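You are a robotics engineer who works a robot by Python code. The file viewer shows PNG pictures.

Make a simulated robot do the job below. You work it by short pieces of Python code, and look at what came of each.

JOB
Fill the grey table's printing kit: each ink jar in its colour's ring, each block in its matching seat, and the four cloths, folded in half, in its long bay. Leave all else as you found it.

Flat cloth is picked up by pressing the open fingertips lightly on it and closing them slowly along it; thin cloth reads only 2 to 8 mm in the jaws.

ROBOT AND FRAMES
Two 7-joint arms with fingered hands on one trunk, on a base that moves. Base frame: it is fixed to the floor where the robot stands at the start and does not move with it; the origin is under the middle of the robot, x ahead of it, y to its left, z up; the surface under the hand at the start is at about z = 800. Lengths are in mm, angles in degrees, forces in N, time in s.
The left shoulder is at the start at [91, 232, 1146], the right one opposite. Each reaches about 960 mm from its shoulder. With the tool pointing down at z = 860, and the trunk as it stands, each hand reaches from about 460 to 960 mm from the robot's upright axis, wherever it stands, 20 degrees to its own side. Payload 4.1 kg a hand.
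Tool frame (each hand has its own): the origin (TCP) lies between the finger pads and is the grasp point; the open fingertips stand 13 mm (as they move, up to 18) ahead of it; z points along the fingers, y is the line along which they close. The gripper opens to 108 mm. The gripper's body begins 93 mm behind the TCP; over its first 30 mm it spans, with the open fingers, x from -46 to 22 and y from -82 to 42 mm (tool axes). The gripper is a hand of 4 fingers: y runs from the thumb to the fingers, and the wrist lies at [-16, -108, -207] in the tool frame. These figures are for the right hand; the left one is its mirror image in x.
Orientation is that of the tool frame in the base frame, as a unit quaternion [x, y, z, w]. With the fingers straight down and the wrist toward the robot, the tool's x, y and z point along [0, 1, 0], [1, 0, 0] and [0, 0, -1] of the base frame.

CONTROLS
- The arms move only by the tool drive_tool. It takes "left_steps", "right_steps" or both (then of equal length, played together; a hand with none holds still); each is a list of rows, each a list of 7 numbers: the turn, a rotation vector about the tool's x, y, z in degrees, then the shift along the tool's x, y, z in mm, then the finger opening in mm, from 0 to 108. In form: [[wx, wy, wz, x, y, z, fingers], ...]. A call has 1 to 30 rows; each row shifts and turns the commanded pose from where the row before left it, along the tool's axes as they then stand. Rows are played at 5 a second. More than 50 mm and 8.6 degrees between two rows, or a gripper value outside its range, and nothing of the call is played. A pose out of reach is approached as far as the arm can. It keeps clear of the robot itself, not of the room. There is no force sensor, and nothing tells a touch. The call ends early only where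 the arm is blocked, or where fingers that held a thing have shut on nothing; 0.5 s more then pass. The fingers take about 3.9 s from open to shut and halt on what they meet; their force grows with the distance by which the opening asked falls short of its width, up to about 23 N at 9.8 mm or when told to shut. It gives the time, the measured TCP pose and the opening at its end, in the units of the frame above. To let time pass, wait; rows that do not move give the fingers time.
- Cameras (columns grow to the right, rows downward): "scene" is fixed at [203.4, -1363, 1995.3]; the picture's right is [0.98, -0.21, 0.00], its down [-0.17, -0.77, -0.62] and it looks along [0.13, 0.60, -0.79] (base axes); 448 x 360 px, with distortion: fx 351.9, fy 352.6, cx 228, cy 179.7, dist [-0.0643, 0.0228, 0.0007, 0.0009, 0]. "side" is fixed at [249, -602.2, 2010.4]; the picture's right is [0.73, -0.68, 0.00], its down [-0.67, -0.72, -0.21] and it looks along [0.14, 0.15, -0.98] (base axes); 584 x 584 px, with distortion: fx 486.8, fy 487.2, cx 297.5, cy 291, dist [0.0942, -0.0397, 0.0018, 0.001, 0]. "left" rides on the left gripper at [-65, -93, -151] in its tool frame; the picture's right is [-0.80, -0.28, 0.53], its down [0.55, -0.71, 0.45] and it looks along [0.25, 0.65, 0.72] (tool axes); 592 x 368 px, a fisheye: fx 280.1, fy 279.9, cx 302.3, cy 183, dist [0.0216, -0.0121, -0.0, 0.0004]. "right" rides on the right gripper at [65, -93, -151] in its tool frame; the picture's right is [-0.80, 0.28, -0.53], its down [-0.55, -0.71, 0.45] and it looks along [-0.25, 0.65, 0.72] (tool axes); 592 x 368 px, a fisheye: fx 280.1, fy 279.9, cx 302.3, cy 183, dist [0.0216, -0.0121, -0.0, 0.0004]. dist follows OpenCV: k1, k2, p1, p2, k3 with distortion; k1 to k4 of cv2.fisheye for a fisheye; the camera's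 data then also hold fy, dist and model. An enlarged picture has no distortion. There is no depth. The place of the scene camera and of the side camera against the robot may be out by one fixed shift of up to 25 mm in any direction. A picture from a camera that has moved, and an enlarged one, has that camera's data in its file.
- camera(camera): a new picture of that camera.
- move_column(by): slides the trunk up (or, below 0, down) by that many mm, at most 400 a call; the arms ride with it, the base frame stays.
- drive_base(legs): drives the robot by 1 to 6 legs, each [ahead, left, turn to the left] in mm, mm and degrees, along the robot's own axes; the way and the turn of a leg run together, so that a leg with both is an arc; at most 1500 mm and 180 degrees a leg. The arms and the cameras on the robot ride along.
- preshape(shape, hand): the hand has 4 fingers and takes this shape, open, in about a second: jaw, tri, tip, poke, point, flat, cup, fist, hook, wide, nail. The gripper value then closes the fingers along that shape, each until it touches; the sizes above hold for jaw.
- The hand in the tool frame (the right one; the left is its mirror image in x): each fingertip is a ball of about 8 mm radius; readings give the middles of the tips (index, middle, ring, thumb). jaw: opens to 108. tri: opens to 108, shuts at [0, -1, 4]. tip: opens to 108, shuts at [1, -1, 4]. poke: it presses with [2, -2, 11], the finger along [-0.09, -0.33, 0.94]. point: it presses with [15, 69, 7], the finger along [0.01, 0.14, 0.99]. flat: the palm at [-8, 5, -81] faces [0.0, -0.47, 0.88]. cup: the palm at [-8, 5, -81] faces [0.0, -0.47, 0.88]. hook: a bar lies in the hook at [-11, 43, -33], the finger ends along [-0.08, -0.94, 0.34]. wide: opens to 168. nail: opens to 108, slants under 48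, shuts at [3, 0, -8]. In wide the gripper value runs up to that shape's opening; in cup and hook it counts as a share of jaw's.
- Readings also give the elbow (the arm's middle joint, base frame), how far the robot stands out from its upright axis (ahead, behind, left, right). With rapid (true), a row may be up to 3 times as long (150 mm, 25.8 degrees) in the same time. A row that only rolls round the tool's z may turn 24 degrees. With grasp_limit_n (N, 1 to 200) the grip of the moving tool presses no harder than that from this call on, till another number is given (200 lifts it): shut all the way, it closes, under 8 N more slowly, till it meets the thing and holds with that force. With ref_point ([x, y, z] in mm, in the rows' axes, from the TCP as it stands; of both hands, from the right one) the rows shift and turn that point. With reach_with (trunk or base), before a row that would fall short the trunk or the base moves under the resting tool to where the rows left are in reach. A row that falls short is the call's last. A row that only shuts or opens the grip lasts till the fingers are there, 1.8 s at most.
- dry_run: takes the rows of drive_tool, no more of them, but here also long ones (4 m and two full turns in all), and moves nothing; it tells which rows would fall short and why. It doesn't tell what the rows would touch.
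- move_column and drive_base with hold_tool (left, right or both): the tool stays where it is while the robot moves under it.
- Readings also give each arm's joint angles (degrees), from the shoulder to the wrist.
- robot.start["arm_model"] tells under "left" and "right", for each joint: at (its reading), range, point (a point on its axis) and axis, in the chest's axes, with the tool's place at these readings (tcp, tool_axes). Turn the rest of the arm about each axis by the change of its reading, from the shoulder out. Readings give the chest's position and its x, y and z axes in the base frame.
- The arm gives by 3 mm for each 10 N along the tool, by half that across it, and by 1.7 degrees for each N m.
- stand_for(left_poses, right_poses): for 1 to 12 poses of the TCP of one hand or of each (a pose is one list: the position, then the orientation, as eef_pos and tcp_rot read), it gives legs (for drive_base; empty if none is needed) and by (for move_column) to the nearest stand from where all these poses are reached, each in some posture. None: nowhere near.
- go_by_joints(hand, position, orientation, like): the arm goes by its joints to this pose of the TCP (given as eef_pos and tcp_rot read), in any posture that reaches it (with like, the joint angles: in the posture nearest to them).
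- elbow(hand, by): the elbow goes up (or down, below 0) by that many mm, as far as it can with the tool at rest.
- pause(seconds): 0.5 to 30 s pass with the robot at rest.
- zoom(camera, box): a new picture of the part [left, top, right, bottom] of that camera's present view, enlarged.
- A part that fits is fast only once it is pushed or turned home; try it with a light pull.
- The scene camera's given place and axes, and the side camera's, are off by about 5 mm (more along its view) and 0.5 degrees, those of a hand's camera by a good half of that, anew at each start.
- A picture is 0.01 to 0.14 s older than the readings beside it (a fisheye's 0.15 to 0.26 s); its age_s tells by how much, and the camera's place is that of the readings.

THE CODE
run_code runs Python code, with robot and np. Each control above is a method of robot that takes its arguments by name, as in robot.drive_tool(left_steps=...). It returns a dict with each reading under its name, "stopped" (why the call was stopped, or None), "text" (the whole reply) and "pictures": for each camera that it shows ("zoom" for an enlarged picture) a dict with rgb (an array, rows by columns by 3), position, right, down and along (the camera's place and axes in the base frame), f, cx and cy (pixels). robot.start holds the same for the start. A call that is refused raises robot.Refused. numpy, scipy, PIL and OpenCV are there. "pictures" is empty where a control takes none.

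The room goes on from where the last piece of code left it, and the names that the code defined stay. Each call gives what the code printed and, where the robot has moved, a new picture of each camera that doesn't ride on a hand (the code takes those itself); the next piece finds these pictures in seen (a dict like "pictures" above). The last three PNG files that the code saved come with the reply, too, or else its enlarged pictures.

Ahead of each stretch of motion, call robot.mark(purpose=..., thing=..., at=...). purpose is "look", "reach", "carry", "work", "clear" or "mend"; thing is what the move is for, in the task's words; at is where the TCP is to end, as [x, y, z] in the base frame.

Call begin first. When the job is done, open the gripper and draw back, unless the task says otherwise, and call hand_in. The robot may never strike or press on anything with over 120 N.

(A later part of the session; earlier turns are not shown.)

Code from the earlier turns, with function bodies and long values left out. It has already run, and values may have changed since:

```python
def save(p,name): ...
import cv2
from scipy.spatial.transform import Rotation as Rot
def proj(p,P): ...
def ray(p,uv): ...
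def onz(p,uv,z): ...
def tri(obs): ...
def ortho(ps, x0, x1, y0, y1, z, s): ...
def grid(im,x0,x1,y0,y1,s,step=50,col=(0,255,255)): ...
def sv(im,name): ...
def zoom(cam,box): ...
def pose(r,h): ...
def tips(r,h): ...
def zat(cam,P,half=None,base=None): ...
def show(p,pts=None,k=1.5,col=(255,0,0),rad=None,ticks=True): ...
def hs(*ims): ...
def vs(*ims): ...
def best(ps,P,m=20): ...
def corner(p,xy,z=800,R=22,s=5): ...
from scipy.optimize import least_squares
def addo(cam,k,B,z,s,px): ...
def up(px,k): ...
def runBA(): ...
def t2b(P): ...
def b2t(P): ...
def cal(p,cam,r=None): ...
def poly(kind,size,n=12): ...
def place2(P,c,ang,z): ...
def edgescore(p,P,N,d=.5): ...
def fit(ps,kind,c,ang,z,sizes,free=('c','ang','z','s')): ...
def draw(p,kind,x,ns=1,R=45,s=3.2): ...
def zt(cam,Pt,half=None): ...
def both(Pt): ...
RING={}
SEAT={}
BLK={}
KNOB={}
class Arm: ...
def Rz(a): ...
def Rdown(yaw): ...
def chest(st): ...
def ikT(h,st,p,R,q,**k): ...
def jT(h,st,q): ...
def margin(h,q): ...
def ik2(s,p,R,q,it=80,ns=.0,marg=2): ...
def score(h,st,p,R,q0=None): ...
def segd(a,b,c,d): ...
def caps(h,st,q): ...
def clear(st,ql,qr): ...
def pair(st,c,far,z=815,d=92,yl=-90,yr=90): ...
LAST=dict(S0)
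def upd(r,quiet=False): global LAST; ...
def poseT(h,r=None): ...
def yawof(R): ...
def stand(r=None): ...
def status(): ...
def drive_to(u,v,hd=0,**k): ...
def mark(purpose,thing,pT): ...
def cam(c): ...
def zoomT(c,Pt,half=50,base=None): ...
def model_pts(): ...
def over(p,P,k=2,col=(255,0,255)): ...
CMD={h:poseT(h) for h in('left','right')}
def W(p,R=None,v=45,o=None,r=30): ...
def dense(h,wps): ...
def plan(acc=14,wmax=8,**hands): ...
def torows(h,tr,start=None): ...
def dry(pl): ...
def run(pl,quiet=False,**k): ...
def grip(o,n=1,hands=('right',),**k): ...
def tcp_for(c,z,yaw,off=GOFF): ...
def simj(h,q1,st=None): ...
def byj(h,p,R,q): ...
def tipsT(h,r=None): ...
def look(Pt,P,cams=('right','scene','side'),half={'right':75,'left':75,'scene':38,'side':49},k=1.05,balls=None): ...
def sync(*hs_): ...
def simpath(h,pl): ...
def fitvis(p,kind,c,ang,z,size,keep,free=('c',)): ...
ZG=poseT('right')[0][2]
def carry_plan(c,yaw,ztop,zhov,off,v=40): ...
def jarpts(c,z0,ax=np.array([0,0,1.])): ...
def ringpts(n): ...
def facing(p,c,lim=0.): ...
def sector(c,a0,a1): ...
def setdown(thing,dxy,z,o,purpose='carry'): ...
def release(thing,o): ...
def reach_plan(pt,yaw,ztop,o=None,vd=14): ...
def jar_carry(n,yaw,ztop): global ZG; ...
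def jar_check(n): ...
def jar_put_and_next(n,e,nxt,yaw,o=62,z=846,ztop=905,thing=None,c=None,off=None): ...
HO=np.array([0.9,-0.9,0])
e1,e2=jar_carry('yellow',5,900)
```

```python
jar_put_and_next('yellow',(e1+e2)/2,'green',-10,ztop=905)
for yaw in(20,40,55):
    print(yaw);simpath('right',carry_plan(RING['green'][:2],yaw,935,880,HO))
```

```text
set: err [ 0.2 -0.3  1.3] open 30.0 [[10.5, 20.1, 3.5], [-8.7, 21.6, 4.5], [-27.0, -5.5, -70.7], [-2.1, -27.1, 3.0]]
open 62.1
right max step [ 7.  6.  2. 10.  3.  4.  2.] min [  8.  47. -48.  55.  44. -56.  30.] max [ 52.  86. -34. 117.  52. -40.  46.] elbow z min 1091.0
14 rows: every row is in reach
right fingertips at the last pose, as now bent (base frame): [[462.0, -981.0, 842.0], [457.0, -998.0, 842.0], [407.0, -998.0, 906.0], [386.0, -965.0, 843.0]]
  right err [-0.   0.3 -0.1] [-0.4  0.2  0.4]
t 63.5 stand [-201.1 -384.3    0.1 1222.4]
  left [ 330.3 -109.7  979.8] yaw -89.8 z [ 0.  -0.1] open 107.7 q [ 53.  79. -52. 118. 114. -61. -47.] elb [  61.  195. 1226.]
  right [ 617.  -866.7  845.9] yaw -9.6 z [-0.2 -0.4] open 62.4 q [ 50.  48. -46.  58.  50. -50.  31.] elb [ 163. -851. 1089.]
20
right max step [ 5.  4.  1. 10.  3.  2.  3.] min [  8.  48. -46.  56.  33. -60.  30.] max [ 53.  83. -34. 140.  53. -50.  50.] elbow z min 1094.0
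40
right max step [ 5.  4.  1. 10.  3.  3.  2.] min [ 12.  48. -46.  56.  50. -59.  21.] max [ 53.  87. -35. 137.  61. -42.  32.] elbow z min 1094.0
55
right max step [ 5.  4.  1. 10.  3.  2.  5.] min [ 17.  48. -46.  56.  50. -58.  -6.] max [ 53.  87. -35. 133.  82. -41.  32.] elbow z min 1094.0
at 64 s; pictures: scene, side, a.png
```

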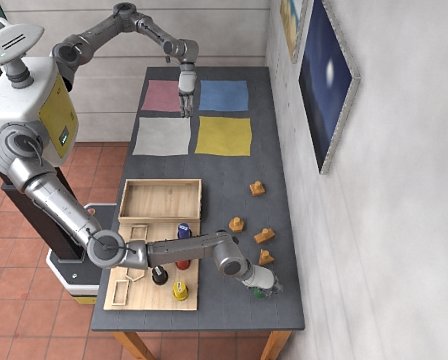

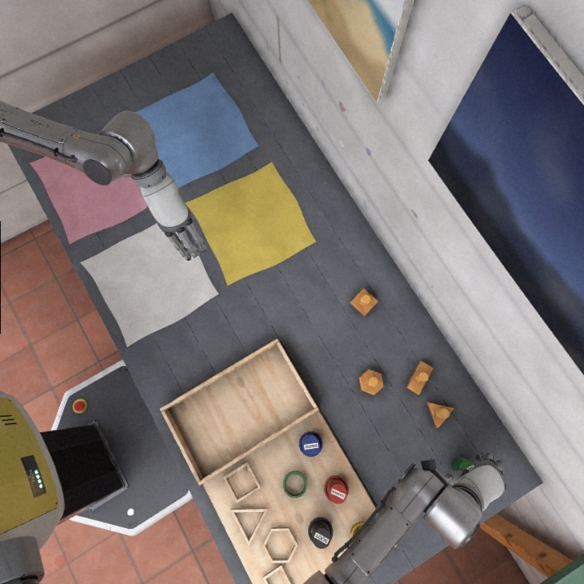

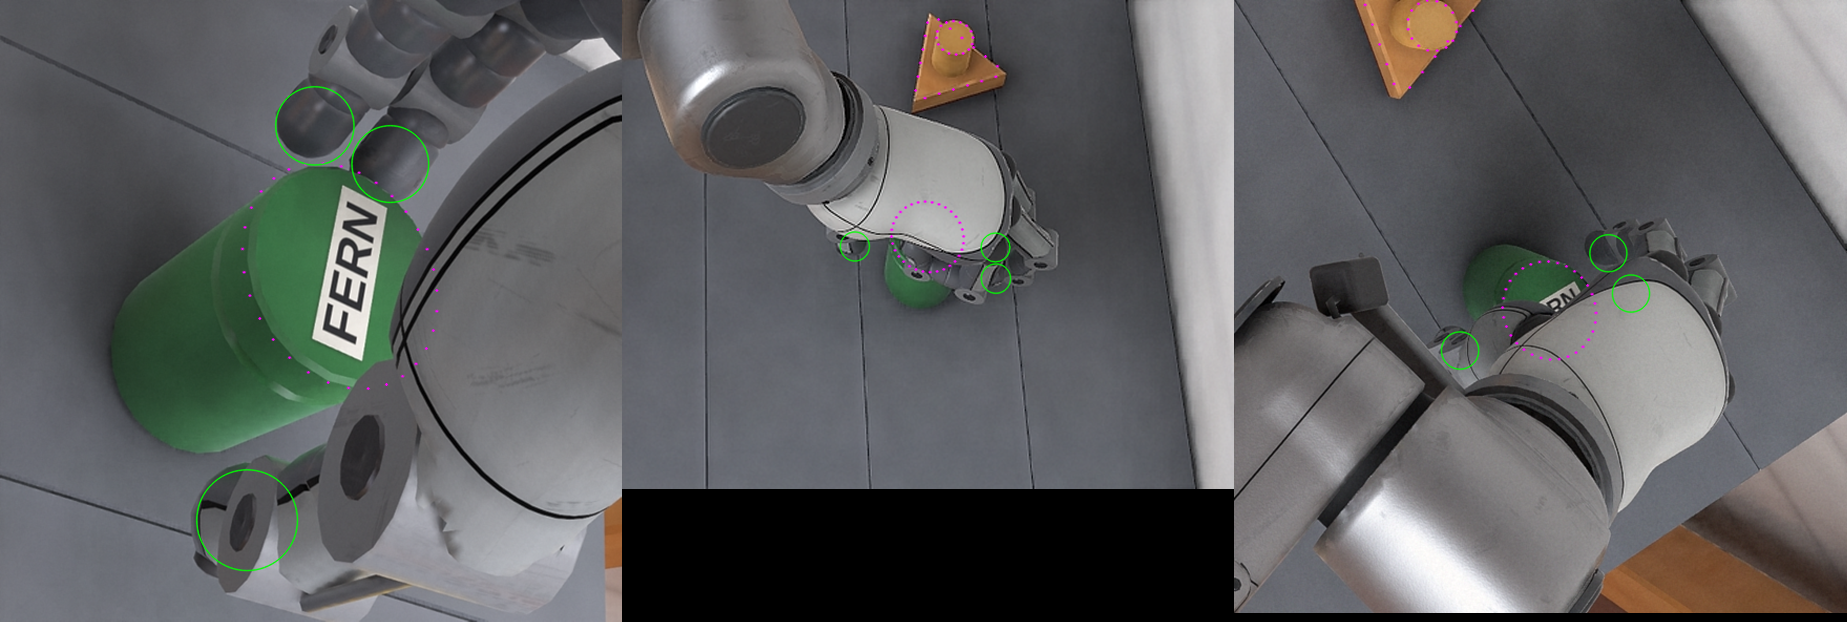

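```python
HO=np.array([0.9,-1.4,0]);DM=np.array([-.9,-1.2])
e1,e2=jar_carry('green',52,938)
```

```text
grip 33.5 [[9.1, 21.8, 4.5], [-9.5, 22.8, 3.9], [-26.2, -7.0, -64.5], [-2.0, -25.5, 3.1]]
right max step [ 5.  4.  2. 10.  3.  2.  4.] min [ 16.  48. -47.  56.  50. -59.  -0.] max [ 53.  88. -35. 134.  78. -40.  32.] elbow z min 1094.0
20 rows: every row is in reach
right fingertips at the last pose, as now bent (base frame): [[134.0, -727.0, 875.0], [147.0, -740.0, 875.0], [135.0, -773.0, 944.0], [104.0, -766.0, 876.0]]
  right err [-0.5  1.3 -0.5] [ 0.   0.1 -0.1]
t 69.9 stand [-201.1 -384.3    0.1 1220.2]
  left [ 330.1 -110.   980. ] yaw -89.8 z [ 0.  -0.1] open 107.7 q [ 53.  79. -52. 118. 115. -61. -47.] elb [  61.  194. 1224.]
  right [ 274.5 -706.   879.5] yaw 51.9 z [-0.1  0. ] open 33.2 q [ 18.  85. -41. 133.  68. -38.   3.] elb [ -47. -998. 1181.]
[[9.1, 21.8, 4.5], [-9.5, 22.8, 3.9], [-28.5, -4.2, -71.5], [-2.0, -25.5, 3.1]]
ring(hand)-model [-2.  -3.6] [-2.6 -2.1] | jar-ring: hand [1.8 3. ] scene [1.1 2.3]
at 70 s; pictures: scene, side, a.png
```

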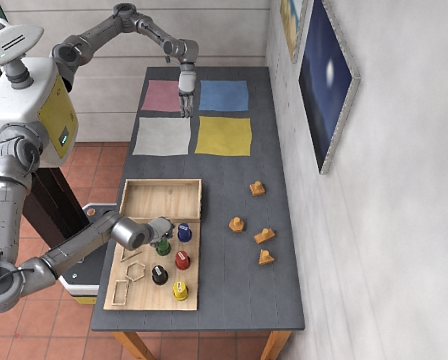

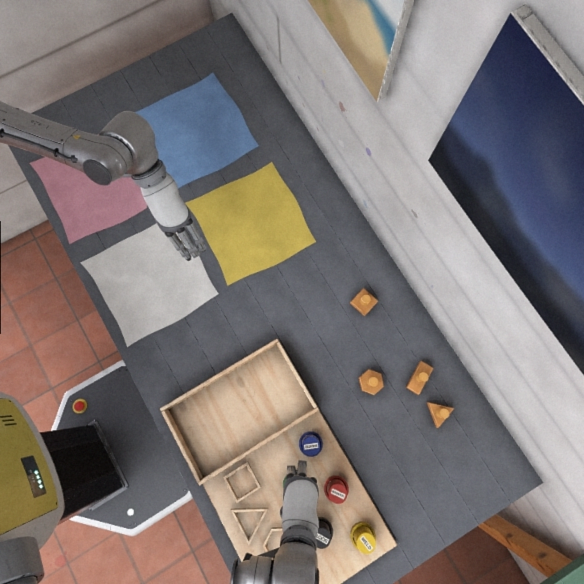

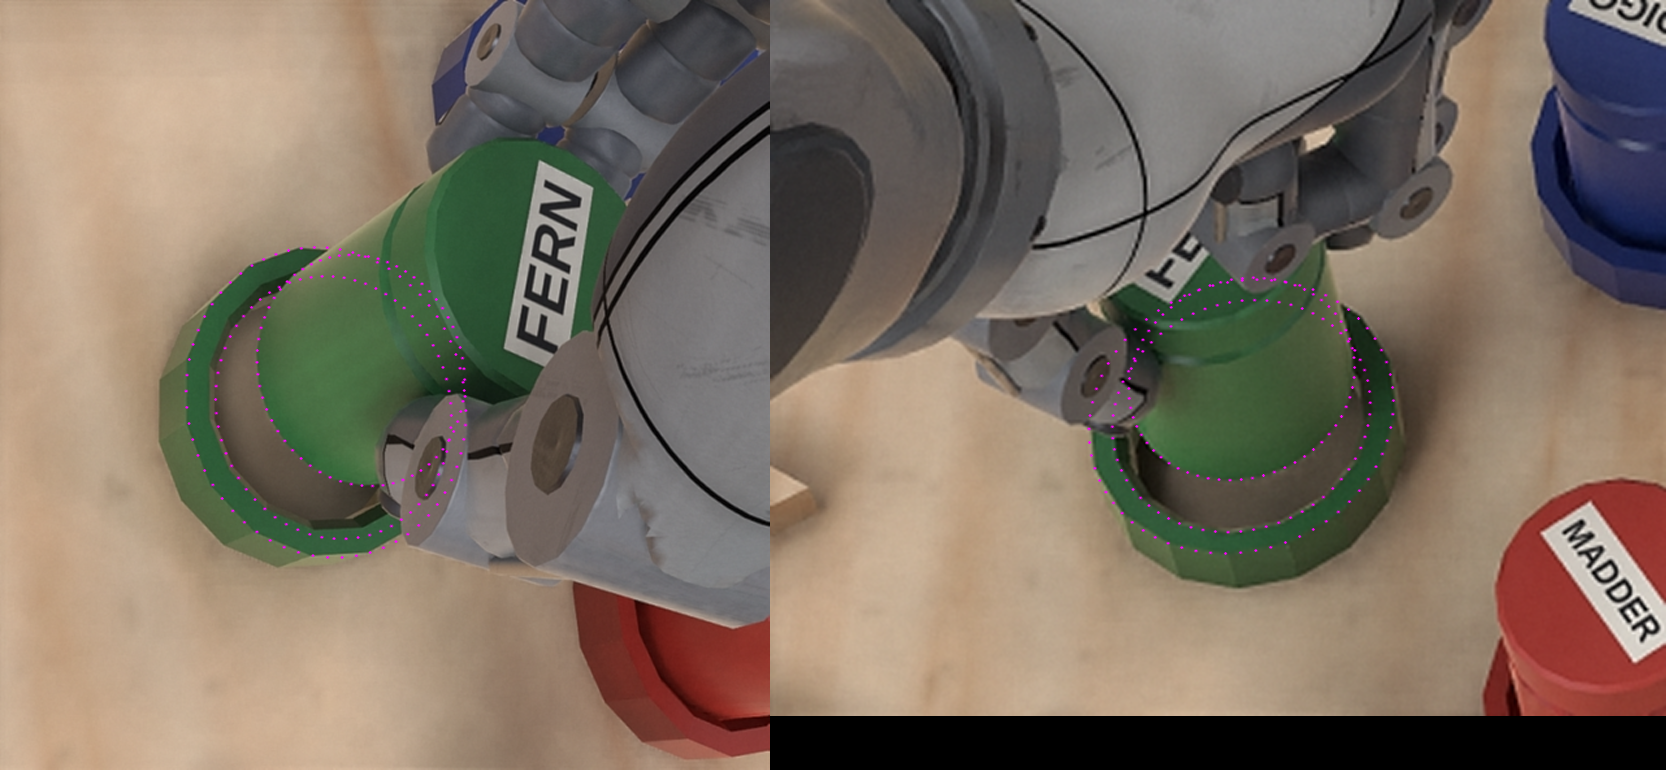

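```python
KOFF=np.array([0,-.3,0]);DM=np.array([-.8,-1.0])
jar_put_and_next('green',[1.3,2.2],None,-12,o=46,z=841.5,ztop=915,thing='hexagonal block',c=KNOB['hex'],off=KOFF)
for yaw in(9,69):
    print(yaw);simpath('right',carry_plan(SEAT['hex'][:2],yaw,935,875,KOFF))
```

```text
set: err [0.7 0.1 0.6] open 32.9 [[9.1, 21.8, 4.5], [-9.5, 22.8, 3.9], [-28.5, -4.2, -71.5], [-2.0, -25.5, 3.1]]
open 61.6
right max step [ 4.  6.  1.  7.  8.  7. 11.] min [ 16.  38. -51.  90.  24. -81.   1.] max [ 48.  88. -40. 134.  74. -37.  66.] elbow z min 1024.0
18 rows: every row is in reach
right fingertips at the last pose, as now bent (base frame): [[444.0, -713.0, 838.0], [437.0, -731.0, 838.0], [387.0, -728.0, 902.0], [368.0, -695.0, 839.0]]
  right err [ 0.7 -0.7  0.5] [ 0.3 -0.2 -0. ]
t 78.2 stand [-201.1 -384.3    0.1 1221.9]
  left [ 330.1 -109.   979.7] yaw -89.8 z [ 0.  -0.2] open 107.7 q [ 53.  79. -52. 118. 114. -61. -47.] elb [  61.  195. 1225.]
  right [ 543.3 -608.   842. ] yaw -12.0 z [0.2 0.3] open 46.7 q [ 44.  38. -50.  91.  24. -75.  66.] elb [ 156. -803. 1021.]
9
  my ik short [ 200.9 -786.1  932.9] 1.6438379954614701
right max step [41. 25. 61.  7. 18. 26. 26.] min [   9.   38. -145.   90.  -24.  -85.   61.] max [ 94. 114. -27. 142.  36. -27. 113.] elbow z min 1027.0
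69
right max step [ 4.  7.  2.  7. 17.  7. 20.] min [  1.  38. -50.  90.  24. -84. -59.] max [ 48. 108. -26. 133. 126. -31.  66.] elbow z min 1027.0
at 78 s; pictures: scene, side, a.png
```

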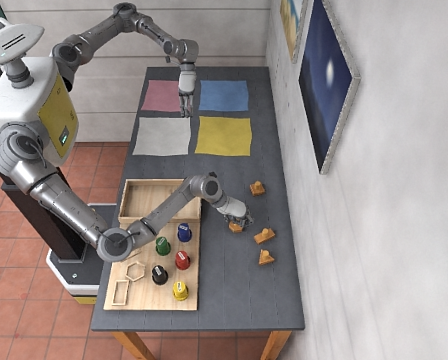

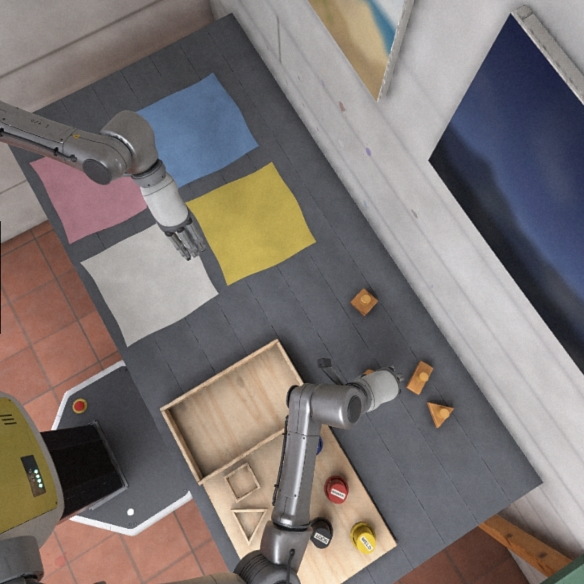

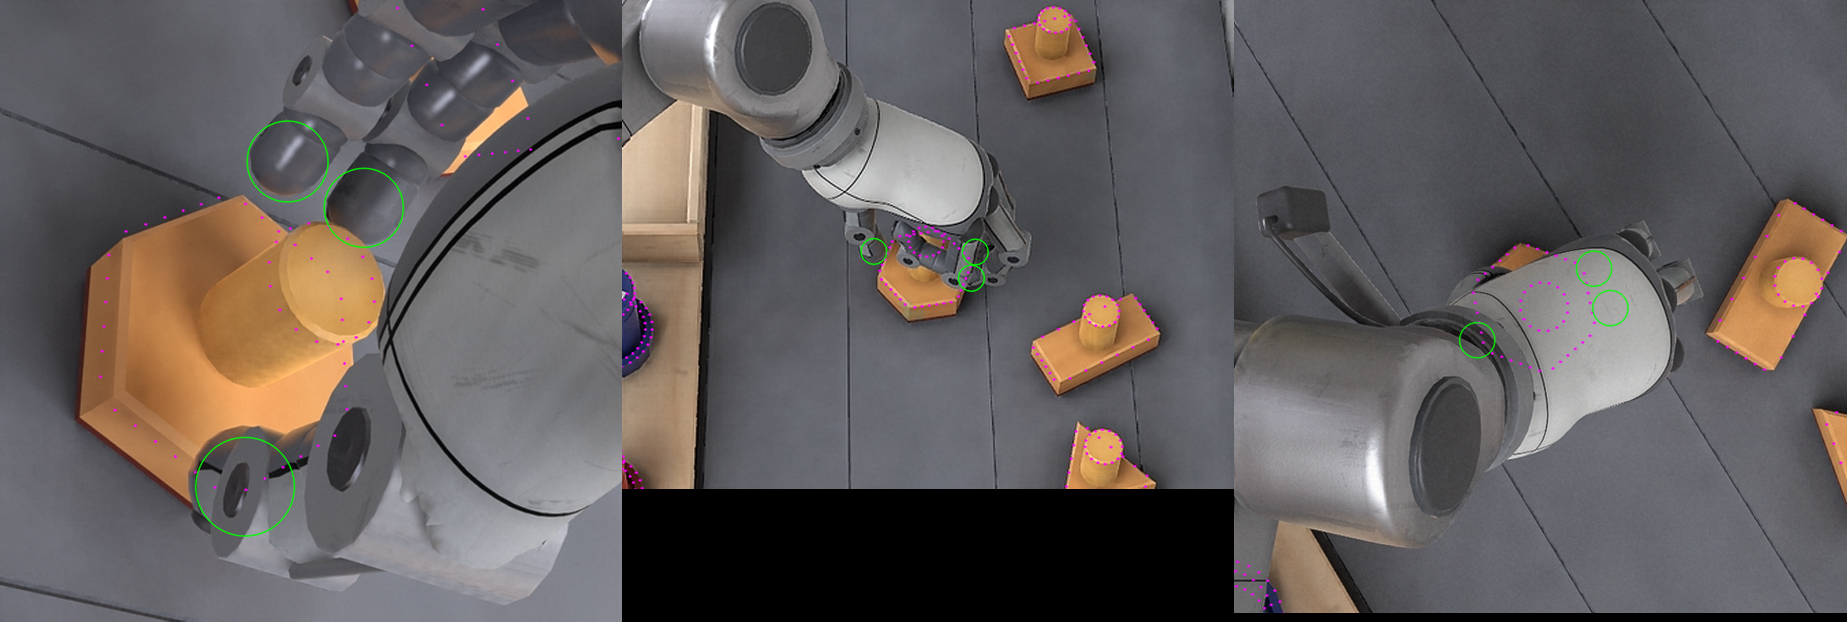

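```python
def simq(h,q,tr,st=None,show=True):
    st=st or stand();Q=[q];E=[]
    for x,R,o in tr:
        q,e=ikT(h,st,x,R,q,it=30);Q.append(q);E.append(e)
    Q=np.array(Q)
    if show:
        D=np.degrees(Q);print('  n',len(tr),'step',np.abs(np.diff(D,axis=0)).max(0).round(),'min',D.min(0).round(),'max',D.max(0).round(),'err',round(max(E),1))
    return Q
keep=CMD['right'];CMD['right']=(np.array([239.,-898,1091.5]),Rdown(0))
pb0=np.array([469.4,-793.3,847]);pl=plan(right=[W(pb0+[-30,-12,110],0,o=62,r=50),W(pb0+[0,0,45],0)])
print(np.degrees(simq('right',np.radians([17,137,-54,120,-29,13,148]),pl['right'])).round())
CMD['right']=keep
def preview(seq,st=None):
    keep=CMD['right'];q=np.radians(LAST['right_joint angles'])
    for n,y0,rot in seq:
        if n!=seq[0][0]:
            pl=reach_plan(tcp_for(KNOB[n],842,y0,KOFF),y0,915);print(n,'reach');q=simq('right',q,pl['right'],st)[-1];CMD['right']=pl['right'][-1][:2]
        pl=carry_plan(SEAT[n][:2],y0+rot,932,855,KOFF);print(n,'carry to yaw',y0+rot);q=simq('right',q,pl['right'],st)[-1];CMD['right']=pl['right'][-1][:2]
    CMD['right']=keep
preview([('hex',-12,80.8),('rect',-5,62.3),('tri',-30,133),('sq',0,74)])
```

```text
n 11 step [16.  4. 14.  5. 32.  8. 32.] min [-64. 134. -54.  98. -29. -10. 125.] max [ 17. 145.  20. 120.  13.  13. 158.] err 76.3
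[[ 17. 137. -54. 120. -29.  13. 148.]
 [ 13. 136. -50. 119. -29.  12. 149.]
 [  5. 135. -43. 117. -29.  10. 152.]
 [ -8. 134. -31. 115. -29.   7. 154.]
 [-24. 135. -17. 112. -27.   4. 156.]
 [-37. 138.  -5. 108. -24.   1. 157.]
 [-49. 141.   5. 103. -22.  -0. 157.]
 [-58. 145.  13.  98. -19.  -1. 158.]
 [-64. 145.  20. 102.  13.  -8. 125.]
 [-64. 145.  19. 102.   9.  -9. 129.]
 [-64. 145.  19. 102.   6. -10. 132.]
 [-64. 145.  19. 102.   4.  -9. 134.]]
hex carry to yaw 68.8
  n 23 step [ 4.  7.  2.  6. 16.  7. 19.] min [  1.  38. -50.  90.  24. -83. -59.] max [ 48. 108. -27. 133. 125. -31.  66.] err 0.2
rect reach
  n 21 step [ 6.  7.  3. 10. 13.  5. 16.] min [  1.  33. -50.  59.  37. -65. -58.] max [ 57. 106. -28. 130. 123. -32.  44.] err 0.2
rect carry to yaw 57.3
  n 25 step [ 7.  9. 10.  9. 27.  8. 28.] min [ -4.  33. -50.  59.  37. -67. -88.] max [ 58. 119. -23. 128. 158. -21.  44.] err 0.2
tri reach
  n 22 step [ 8. 11. 10. 11. 34. 11. 38.] min [-10.  33. -46.  54.  27. -74. -88.] max [ 55. 117. -21. 126. 157. -19.  62.] err 0.3
tri carry to yaw 103
  n 30 step [4. 4. 2. 8. 7. 3. 9.] min [  6.  33. -46.  54.  27. -75. -67.] max [ 56.  92. -20. 136. 116. -52.  62.] err 0.2
sq reach
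  n 23 step [ 5.  6.  4. 11.  9.  3. 12.] min [  6.  13. -52.  54.  26. -73. -67.] max [ 62.  90. -22. 136. 113. -58.  52.] err 0.3
sq carry to yaw 74
  n 24 step [12. 44. 37. 11.  9. 50. 25.] min [  -3.   13.  -52.   54.   26. -113.  -39.] max [ 63.  67.  10. 142.  80. -62.  52.] err 25.8
at 78 s; pictures: none, as the robot has not moved
```

```python
def carry_plan(c,yaw,ztop,zhov,off,v=40,early=.65):
    p0=CMD['right'][0];pt=tcp_for(c,zhov,yaw,off);a=np.r_[p0[:2],ztop];b=np.r_[pt[:2],ztop]
    return plan(right=[W(a,None,v=22,r=(min(25,(ztop-p0[2])*.35),35)),W(a+(b-a)*early,yaw,v=v,r=0),W(b,yaw,v=v,r=(35,25)),W(pt,v=14)])
def reach_plan(pt,yaw,ztop,o=None,vd=14,late=.3):
    p0=CMD['right'][0];a=np.r_[p0[:2],ztop];b=np.r_[pt[:2],ztop]
    return plan(right=[W(a,None,v=22,r=(12,30)),W(a+(b-a)*late,None,r=0,o=o),W(b,yaw,r=(35,18)),W(pt,v=vd)])
preview([('hex',-12,80.8),('rect',20,62.3),('tri',-30,133),('sq',15,74)])
print();preview([('hex',-12,80.8),('sq',5,74),('rect',10,62.3),('tri',-40,133)])
```

```text
hex carry to yaw 68.8
  n 26 step [ 7.  8.  3.  4.  9.  6. 12.] min [  2.  38. -50.  90.  24. -83. -59.] max [ 48. 108. -27. 130. 125. -32.  66.] err 0.2
rect reach
  n 21 step [8. 8. 3. 9. 7. 7. 9.] min [  1.  35. -51.  55.  60. -57. -58.] max [ 59. 106. -27. 130. 123. -32.  11.] err 0.2
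rect carry to yaw 82.3
  n 25 step [ 9.  8.  3.  7. 10.  6. 11.] min [-12.  35. -51.  55.  61. -69. -98.] max [ 60. 114. -17. 117. 150. -46.  11.] err 0.3
tri reach
  n 28 step [11. 10.  4.  7. 12.  7. 12.] min [-13.  34. -48.  55.  29. -73. -97.] max [ 56. 112. -13. 116. 147. -46.  63.] err 0.3
tri carry to yaw 103
  n 34 step [6. 5. 2. 8. 6. 5. 9.] min [  8.  34. -48.  55.  29. -79. -68.] max [ 57.  93. -24. 136. 118. -57.  63.] err 0.2
sq reach
  n 25 step [7. 7. 3. 8. 7. 4. 9.] min [  8.  17. -54.  56.  37. -73. -68.] max [ 63.  92. -26. 136. 114. -55.  36.] err 0.2
sq carry to yaw 89
  n 26 step [17. 28. 31.  8.  6. 34.  7.] min [  -2.   17.  -54.   56.   37. -105.  -44.] max [ 63.  78.   5. 142.  96. -55.  36.] err 13.5

hex carry to yaw 68.8
  n 26 step [ 7.  8.  3.  4.  9.  6. 12.] min [  2.  38. -50.  90.  24. -83. -59.] max [ 48. 108. -27. 130. 125. -32.  66.] err 0.2
sq reach
  n 23 step [ 7.  8.  3. 10. 10.  6. 12.] min [  1.  16. -56.  56.  31. -69. -58.] max [ 63. 106. -28. 130. 123. -32.  49.] err 0.2
sq carry to yaw 79
  n 26 step [19. 47. 44.  9.  9. 57.  8.] min [  -3.   16.  -56.   56.   31. -113.  -41.] max [ 64.  76.   9. 142.  87. -56.  49.] err 22.3
rect reach
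  n 22 step [ 6. 10.  2.  9.  7.  8.  6.] min [  -3.   19.  -13.   53.   26. -113.  -41.] max [ 52.  36.   8. 142.  80. -62.   5.] err 18.9
rect carry to yaw 72.3
  n 25 step [5. 3. 5. 8. 7. 4. 6.] min [ -12.   19.  -13.   53.   26. -111.  -61.] max [ 53.  46.  36. 124.  95. -62.   5.] err 0.3
tri reach
  n 28 step [6. 2. 5. 8. 7. 3. 8.] min [ -12.   16.  -10.   43.   -4. -110.  -61.] max [ 54.  45.  36. 124.  93. -69.  54.] err 0.2
tri carry to yaw 93
  n 34 step [5. 1. 3. 7. 6. 3. 7.] min [  -6.   16.  -10.   43.   -4. -113.  -56.] max [ 54.  41.  19. 139.  97. -69.  54.] err 0.2
at 78 s; pictures: none, as the robot has not moved
```

```python
def safe(pl,lim=16):
    for h,tr in pl.items():
        Q=simq(h,np.radians(LAST[h+'_joint angles']),tr)
        assert np.degrees(np.abs(np.diff(Q,axis=0)).max())<lim and min(margin(h,q).min() for q in Q[1:])>2.5,'joint path'
    for i in range(0,1):
        d=robot.dry_run(**{h+'_steps':torows(h,t if len(t)<=30 else t[1::2][:-1]+t[-1:]) for h,t in pl.items()});assert 'every row' in d['text'],d['text']
def blkpts(n,c,ang,zb):
    s=BLK[n][4:];return np.vstack([place2(poly(n,s,8)[0],c,ang,zb),place2(poly(n,s,8)[0],c,ang,zb+20),place2(poly('circ',[10.7])[0][::3],c,0,zb+52.7)])
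def seatpts(n,d=(0,0)): x=SEAT[n];return np.vstack([place2(poly(n,s,8)[0],x[:2]+d,x[2],x[3]) for s in x[4:].reshape(2,-1)])
def blk_carry(n,name,rot,ztop,pf=None):
    global ZG,Y0
    sync('right');r=grip(0,grasp_limit_n=12,quiet=True);print('grip',r['right_opening'],r['right_fingertips'])
    assert 8<r['right_opening']<26
    sync('right');ZG=CMD['right'][0][2];Y0=yawof(CMD['right'][1])
    pl=(pf or carry_plan)(SEAT[n][:2]+DM,Y0+rot,ztop,ZG+29,KOFF);safe(pl)
    mark('carry',name,tcp_for(SEAT[n],ZG+11,Y0+rot,KOFF));r=run(pl);print(r['right_fingertips'])
    return blk_check(n)
def blk_check(n,c=None,ang=0):
    global PS
    p,R=poseT('right');c=(p+R@KOFF)[:2] if c is None else c;zb=p[2]-ZG+801
    ims=[];PS={}
    for cm,half in(('right',85),('side',26),('scene',22)):
        q=zoomT(cm,np.r_[SEAT[n][:2],835],half);PS[cm]=q
        if q is None: continue
        d=DM if cm=='right' else np.zeros(2);k=1.1 if cm!='scene' else 1.4
        im=over(q,blkpts(n,c-DM+d,ang,zb),k,(0,255,255))
        for uv in (proj(q,seatpts(n,d))+.5)*k-.5: cv2.circle(im,(int(uv[0]*16),int(uv[1]*16)),12,(255,0,255),-1,cv2.LINE_AA,4)
        ims.append(im)
    sv(hs(*ims),'a.png')
DM=np.array([-1.,-1.7])
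blk_carry('hex','hexagonal block',60+SEAT['hex'][2]-BLK['hex'][2],932)
```

```text
grip 13.2 [[10.0, 12.0, 4.9], [-9.7, 12.6, 4.2], [-27.0, -8.1, -64.2], [0.8, -17.6, 3.7]]
  n 25 step [ 7.  8.  3.  4.  9.  6. 12.] min [  1.  38. -50.  90.  24. -82. -60.] max [ 48. 108. -27. 130. 126. -32.  66.] err 0.3
  right err [-0.5  0.5  0.4] [-0.2  0.2 -0.1]
t 86.8 stand [-201.1 -384.3    0.1 1221. ]
  left [ 330.1 -110.1  980. ] yaw -89.8 z [ 0.  -0.1] open 107.7 q [ 53.  79. -52. 118. 114. -61. -47.] elb [  62.  194. 1224.]
  right [ 183.4 -795.4  871.7] yaw 68.7 z [-0.2 -0.2] open 13.8 q [  0. 102. -31. 130. 114. -31. -55.] elb [  -99. -1002.  1286.]
[[10.2, 11.1, 3.8], [-8.9, 12.2, 3.1], [-27.7, -4.5, -71.8], [0.8, -17.0, 3.1]]
at 87 s; pictures: scene, side, a.png
```

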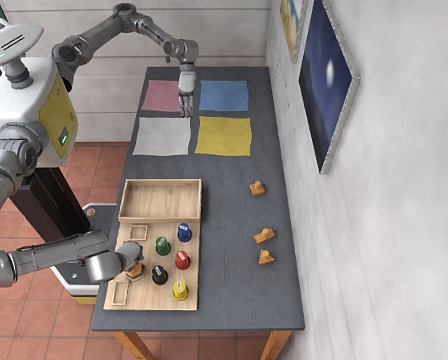

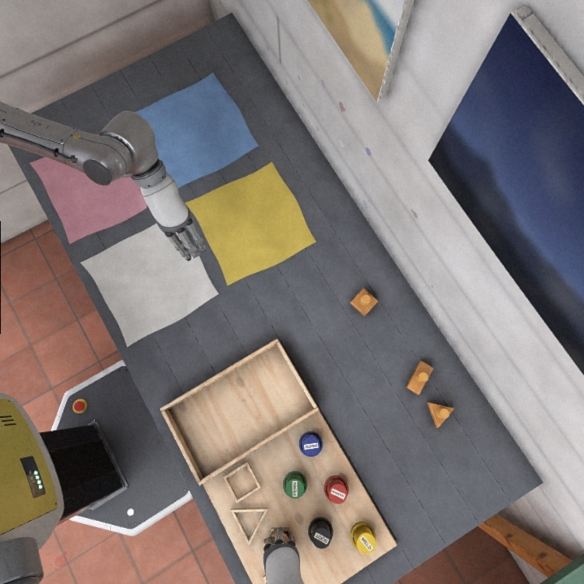

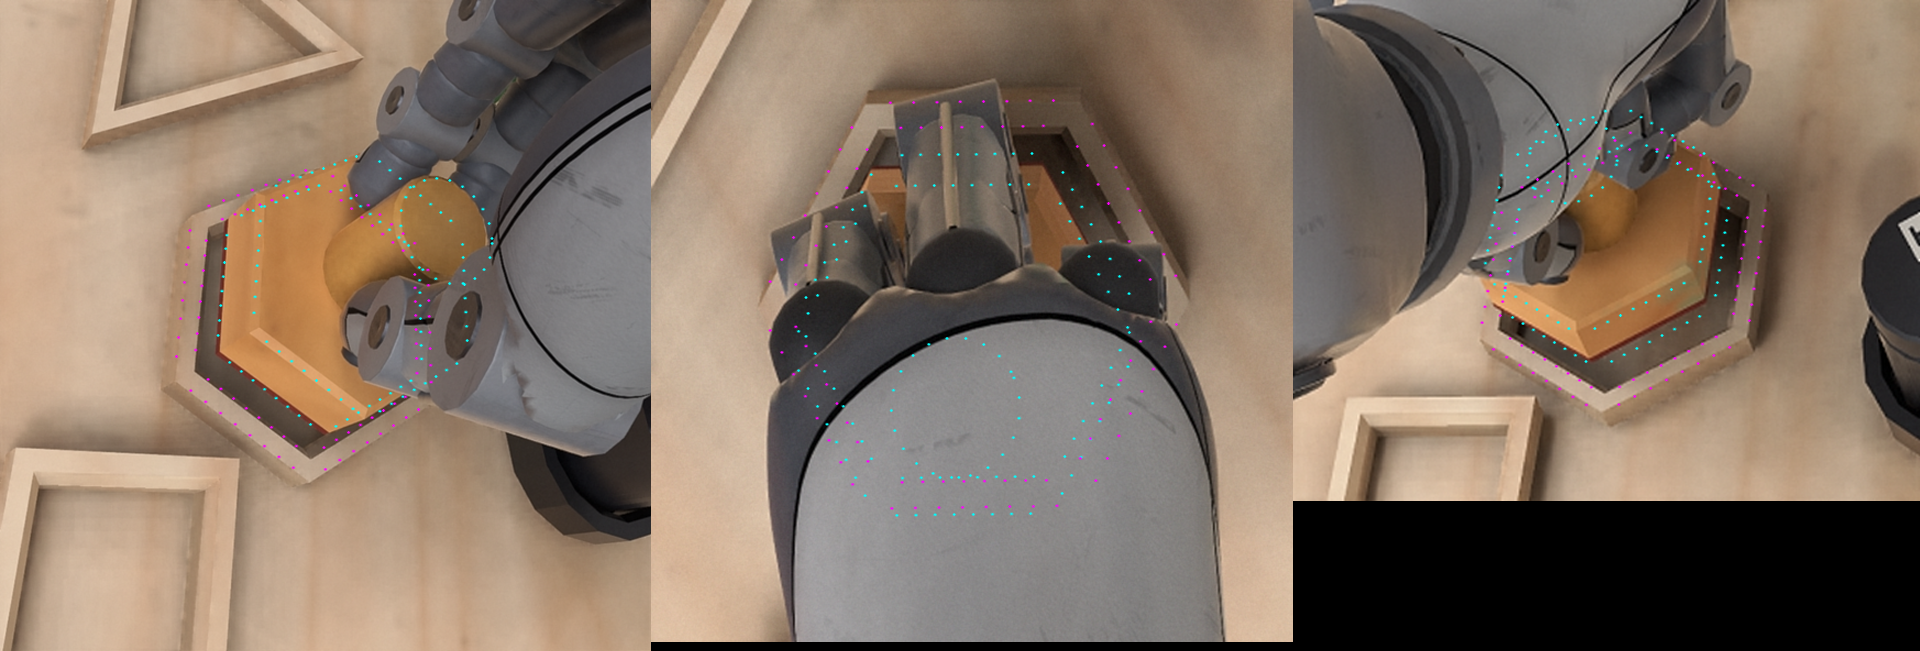

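```python
def verts(n):
    s=BLK[n][4:]
    if n=='rect': return np.array([[1,1],[-1,1],[-1,-1],[1,-1]])*np.array([16.,36.])
    k={'tri':3,'sq':4,'hex':6}[n];a=np.radians({'tri':0,'sq':45,'hex':30}[n]+360/k*np.arange(k));return np.c_[np.cos(a),np.sin(a)]*s[0]/np.cos(np.pi/k)
def blkfit(n,picks,dm=None):
    p,R=poseT('right');zb=p[2]-ZG+801;V=verts(n);dm=DM if dm is None else dm
    M=np.vstack([np.c_[V,np.full(len(V),2.)],np.c_[V,np.full(len(V),19.)],[[0,0,52.5]]])
    x0=np.r_[(p+R@KOFF)[:2]-DM,zb,0,0,0]
    def pts(x,cm): return Rot.from_rotvec(x[3:],degrees=True).apply(M)+x[:3]+(np.r_[dm,0] if cm=='right' else 0)
    ob=[]
    for cm,px in picks:
        k=1.4 if cm=='scene' else 1.1;off={'right':0,'side':651,'scene':1293 if PS['side'] is not None else 651}[cm];uv=up((px[0]-off,px[1]),k)
        ob.append((cm,np.argmin(np.linalg.norm(proj(PS[cm],pts(x0,cm))-uv,axis=1)),ray(PS[cm],uv)[0]))
    def f(x): return np.r_[np.concatenate([np.cross(pts(x,cm)[i]-PS[cm]['position'],d) for cm,i,d in ob])/.6,(x[2]-zb)/1,x[3:5]/3]
    s=least_squares(f,x0);print('idx',[o[1] for o in ob],'res',np.linalg.norm(s.fun[:-3].reshape(-1,3),axis=1)*.6)
    print('block-seat',s.x[:2]-SEAT[n][:2],'dz %.1f'%(s.x[2]-zb),'tilt/turn',s.x[3:]);return s.x
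x=blkfit('hex',[('right',(222,349)),('right',(228,222)),('right',(328,432)),('right',(443,229)),('scene',(1589,357)),('scene',(1704,296)),('scene',(1577,332)),('side',(870,167)),('side',(1047,165))])
```

```text
idx [np.int64(3), np.int64(2), np.int64(4), np.int64(12), np.int64(4), np.int64(5), np.int64(10), np.int64(1), np.int64(0)] res [0.8 1.2 0.3 0.8 1.3 1.  0.5 0.3 0.8]
block-seat [-1.6  0.3] dz 2.2 tilt/turn [-0.1 -1.3  1.2]
at 87 s; pictures: none, as the robot has not moved
```

```python
def blk_put(n,name,dxy,dyaw,o=44):
    sync('right');p0,R0=CMD['right'];pt=np.r_[p0[:2]+dxy,ZG+10.5]
    mark('carry',name,pt)
    r=run(plan(right=[W([pt[0],pt[1],p0[2]-3],Rz(dyaw)@R0,v=8,r=2),W(pt,v=7)]),quiet=True)
    e=poseT('right')[0]-pt;print('set: err',e,'open',r['right_opening'],r['right_fingertips'])
    return e
def blk_next(n,name,nxt,nname,yaw,o=44,ztop=912):
    release(name,o);BLK[n][:4]=[*SEAT[n][:2],0,832];KNOB[n][:4]=[*SEAT[n][:2],0,864.5]
    sync('right');pb=tcp_for(KNOB[nxt][:2]+[-.5,-1.2],841.5,yaw,KOFF)
    pl=reach_plan(pb,yaw,ztop);safe(pl)
    mark('reach',nname,pb);r=run(pl)
    im,ps=look(np.r_[KNOB[nxt][:2],840],model_pts(),cams=('right',),balls=tipsT('right')[[0,1,3]])
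    im2,ps=look(np.r_[SEAT[n][:2],840],model_pts(),cams=('scene','side'),half={'scene':30,'side':40});sv(hs(im,im2),'a.png')
e=blk_put('hex','hexagonal block',[1.5,-.2],-1)
if e[2]<3: blk_next('hex','hexagonal block','rect','oblong block',20)
```

```text
set: err [-0.1 -0.2  1.1] open 12.7 [[9.4, 11.6, 4.2], [-8.2, 11.9, 4.3], [-27.7, -4.5, -71.8], [-1.6, -18.1, 2.8]]
open 41.9
  n 21 step [8. 8. 3. 9. 7. 7. 9.] min [  1.  35. -50.  56.  60. -57. -57.] max [ 59. 106. -27. 130. 122. -31.  11.] err 0.3
  right err [ 0.7 -1.1  0.7] [ 0.  -0.2 -0.2]
t 94.2 stand [-201.1 -384.3    0.1 1221.6]
  left [ 330.1 -109.3  979.7] yaw -89.8 z [ 0.  -0.2] open 107.7 q [ 53.  79. -52. 118. 114. -61. -47.] elb [  60.  195. 1225.]
  right [ 647.4 -657.4  842.2] yaw 19.8 z [0.2 0. ] open 42.1 q [ 56.  36. -50.  58.  59. -49.   9.] elb [ 210. -774. 1082.]
at 94 s; pictures: scene, side, a.png
```

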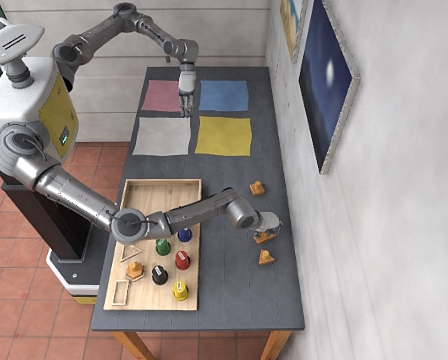

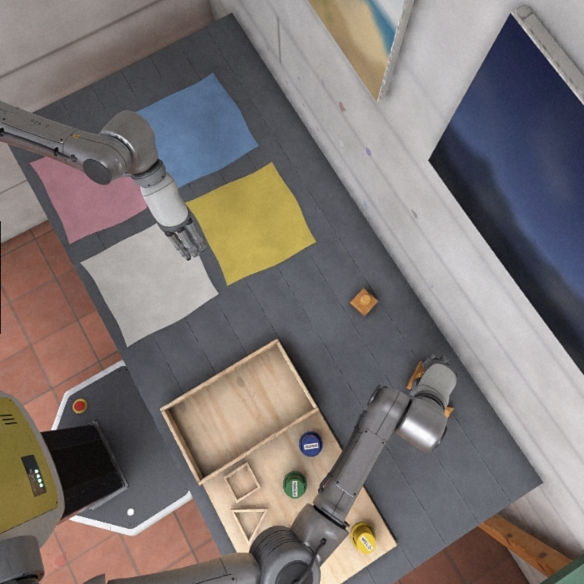

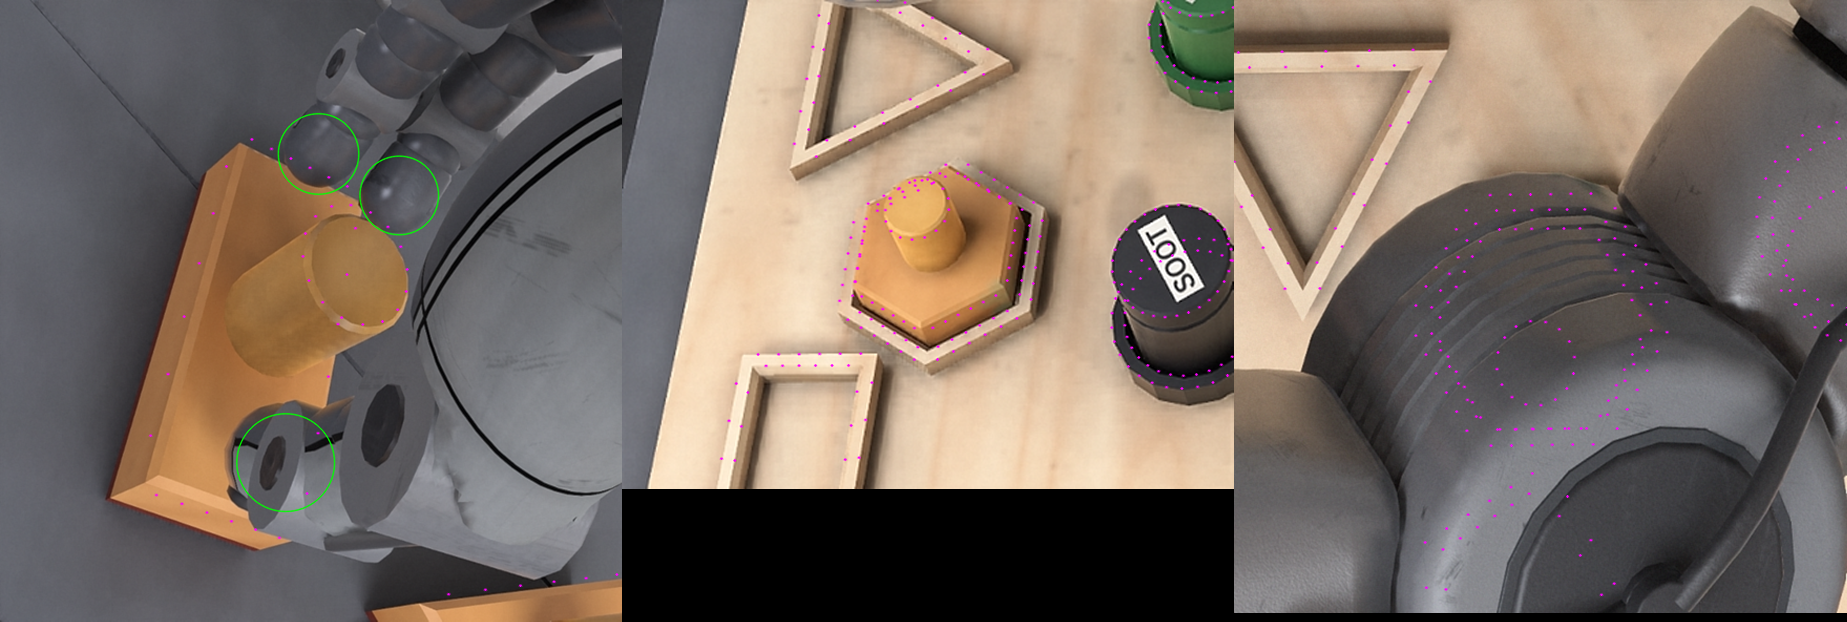

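```python
KOFF=np.array([1.0,-.6,0]);DM=np.array([-.7,-2.])
blk_carry('rect','oblong block',SEAT['rect'][2]-BLK['rect'][2],932)
```

```text
grip 11.9 [[9.9, 13.0, 5.4], [-9.3, 14.7, 4.0], [-26.5, -7.4, -65.0], [0.8, -16.9, 2.9]]
  n 24 step [10.  8.  3.  7. 10.  6. 11.] min [-13.  36. -50.  57.  59. -69. -98.] max [ 60. 114. -16. 116. 150. -46.  11.] err 0.2
  right err [-0.   0.2  0.8] [0.2 0.1 0. ]
t 101.4 stand [-201.1 -384.3    0.1 1221.1]
  left [ 330.1 -110.4  980.1] yaw -89.8 z [ 0.  -0.1] open 107.7 q [ 53.  79. -52. 118. 114. -61. -47.] elb [  62.  194. 1224.]
  right [ 145.2 -872.   872.1] yaw 82.1 z [-0.1  0.2] open 12.4 q [ -7. 107. -26. 116. 141. -45. -94.] elb [-103. -996. 1316.]
[[10.6, 12.7, 5.4], [-9.4, 13.9, 3.9], [-26.6, -3.9, -71.3], [-0.8, -15.6, 2.9]]
at 101 s; pictures: scene, side, a.png
```

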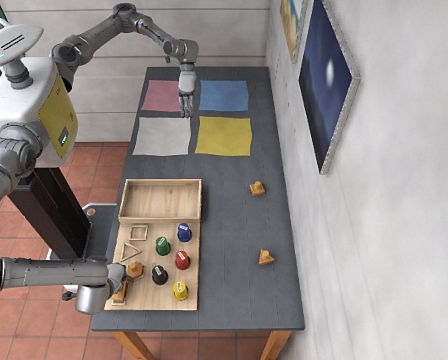

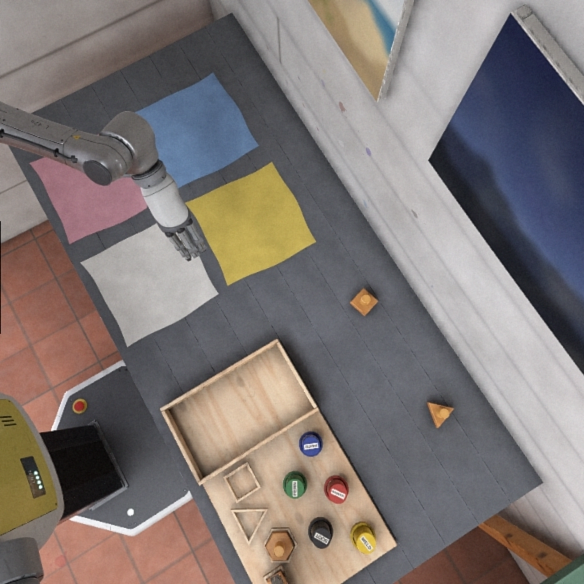

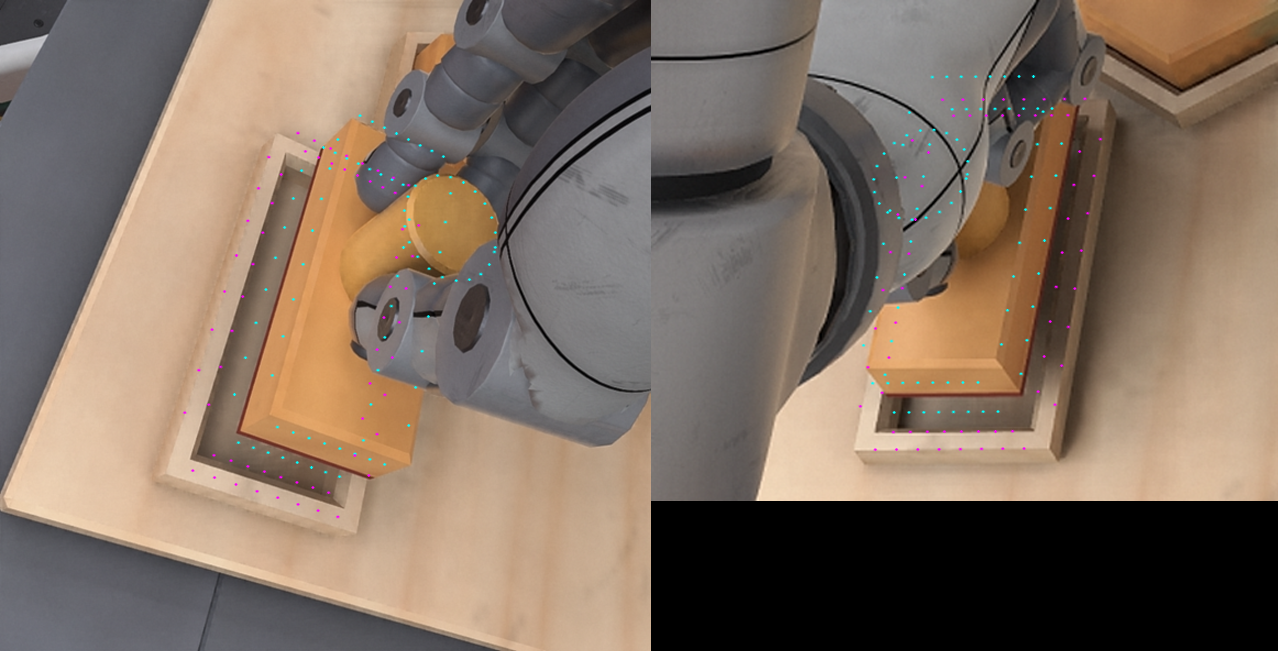

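```python
print(onz(PS['right'],[up(p,1.1) for p in [(277,135),(167,474),(358,530)]],822.8)[:,:2]-SEAT['rect'][:2])
print(onz(PS['scene'],[up((p[0]-651,p[1]),1.4) for p in [(856,449),(1055,449),(1106,100)]],822.8)[:,:2]-SEAT['rect'][:2])
x=blkfit('rect',[('right',(241,431)),('right',(372,475)),('right',(323,150)),('right',(268,407)),('right',(410,464)),('right',(455,224)),('scene',(1021,393)),('scene',(886,393)),('scene',(1075,104)),('scene',(867,367)),('scene',(1002,366))])
```

```text
[[-23.3  37.4]
 [-23.1 -46.9]
 [ 22.4 -46.1]]
[[-21.9 -42.7]
 [ 24.9 -43. ]
 [ 22.8  42.3]]
idx [np.int64(2), np.int64(3), np.int64(1), np.int64(6), np.int64(7), np.int64(8), np.int64(3), np.int64(2), np.int64(0), np.int64(6), np.int64(7)] res [0.9 0.4 1.6 0.6 0.9 1.4 1.  1.2 0.9 1.  1. ]
block-seat [2.8 1.2] dz 0.3 tilt/turn [-1.6 -2.  -0.7]
at 101 s; pictures: none, as the robot has not moved
```

```python
zb=poseT('right')[0][2]-ZG+801
for z in(zb+2,zb+4):
    print(onz(PS['right'],[up(p,1.1) for p in [(323,150),(241,431),(372,475)]],z)[:,:2]-SEAT['rect'][:2]-[-.3,-4.3])
    print(onz(PS['scene'],[up((p[0]-651,p[1]),1.4) for p in [(886,393),(1021,393),(1075,104)]],z)[:,:2]-SEAT['rect'][:2]-[.8,-.3])
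x=blkfit('rect',[('right',(241,431)),('right',(372,475)),('right',(323,150)),('right',(268,407)),('right',(410,464)),('right',(455,224)),('scene',(1021,393)),('scene',(886,393)),('scene',(1075,104)),('scene',(867,367)),('scene',(1002,366))],dm=[-1.1,-4])
```

```text
[[-13.   37.3]
 [-13.3 -32.7]
 [ 18.5 -32.5]]
[[-15.  -32.7]
 [ 16.7 -32.9]
 [ 17.5  37.6]]
[[-13.7  36.1]
 [-14.  -33.2]
 [ 17.5 -33.1]]
[[-14.4 -33.4]
 [ 17.2 -33.6]
 [ 18.   36.8]]
idx [np.int64(6), np.int64(3), np.int64(1), np.int64(6), np.int64(7), np.int64(8), np.int64(3), np.int64(2), np.int64(0), np.int64(6), np.int64(7)] res [4.9 0.9 1.1 1.7 0.8 1.  0.4 0.6 1.  0.8 0.6]
block-seat [2.7 2. ] dz 0.5 tilt/turn [-0.9 -2.9 -0.9]
at 101 s; pictures: none, as the robot has not moved
```

```python
e=blk_put('rect','oblong block',[-1.9,-2.1],.5)
if e[2]<3: blk_next('rect','oblong block','tri','triangular block',-30,ztop=915)
```

```text
set: err [ 0.1 -0.4  1.3] open 12.7 [[10.6, 12.7, 5.4], [-9.4, 13.9, 3.9], [-26.6, -3.9, -71.3], [-0.8, -15.6, 2.9]]
open 44.3
  n 28 step [ 9.  9.  3.  7. 10.  7. 12.] min [ -7.  35. -50.  55.  30. -72. -98.] max [ 56. 112. -19. 116. 147. -45.  64.] err 0.2
  right err [ 0.1  0.  -1.9] [-0.2  0.   0. ]
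t 110.4 stand [-201.1 -384.3    0.1 1222.3]
  left [ 330.1 -109.3  979.8] yaw -89.8 z [ 0.  -0.1] open 107.7 q [ 53.  79. -52. 118. 114. -61. -47.] elb [  60.  195. 1226.]
  right [ 641.1 -746.4  839.6] yaw -30.0 z [-0.  -0.2] open 44.3 q [ 54.  35. -49.  57.  29. -65.  65.] elb [ 200. -773. 1065.]
at 110 s; pictures: scene, side, a.png
```

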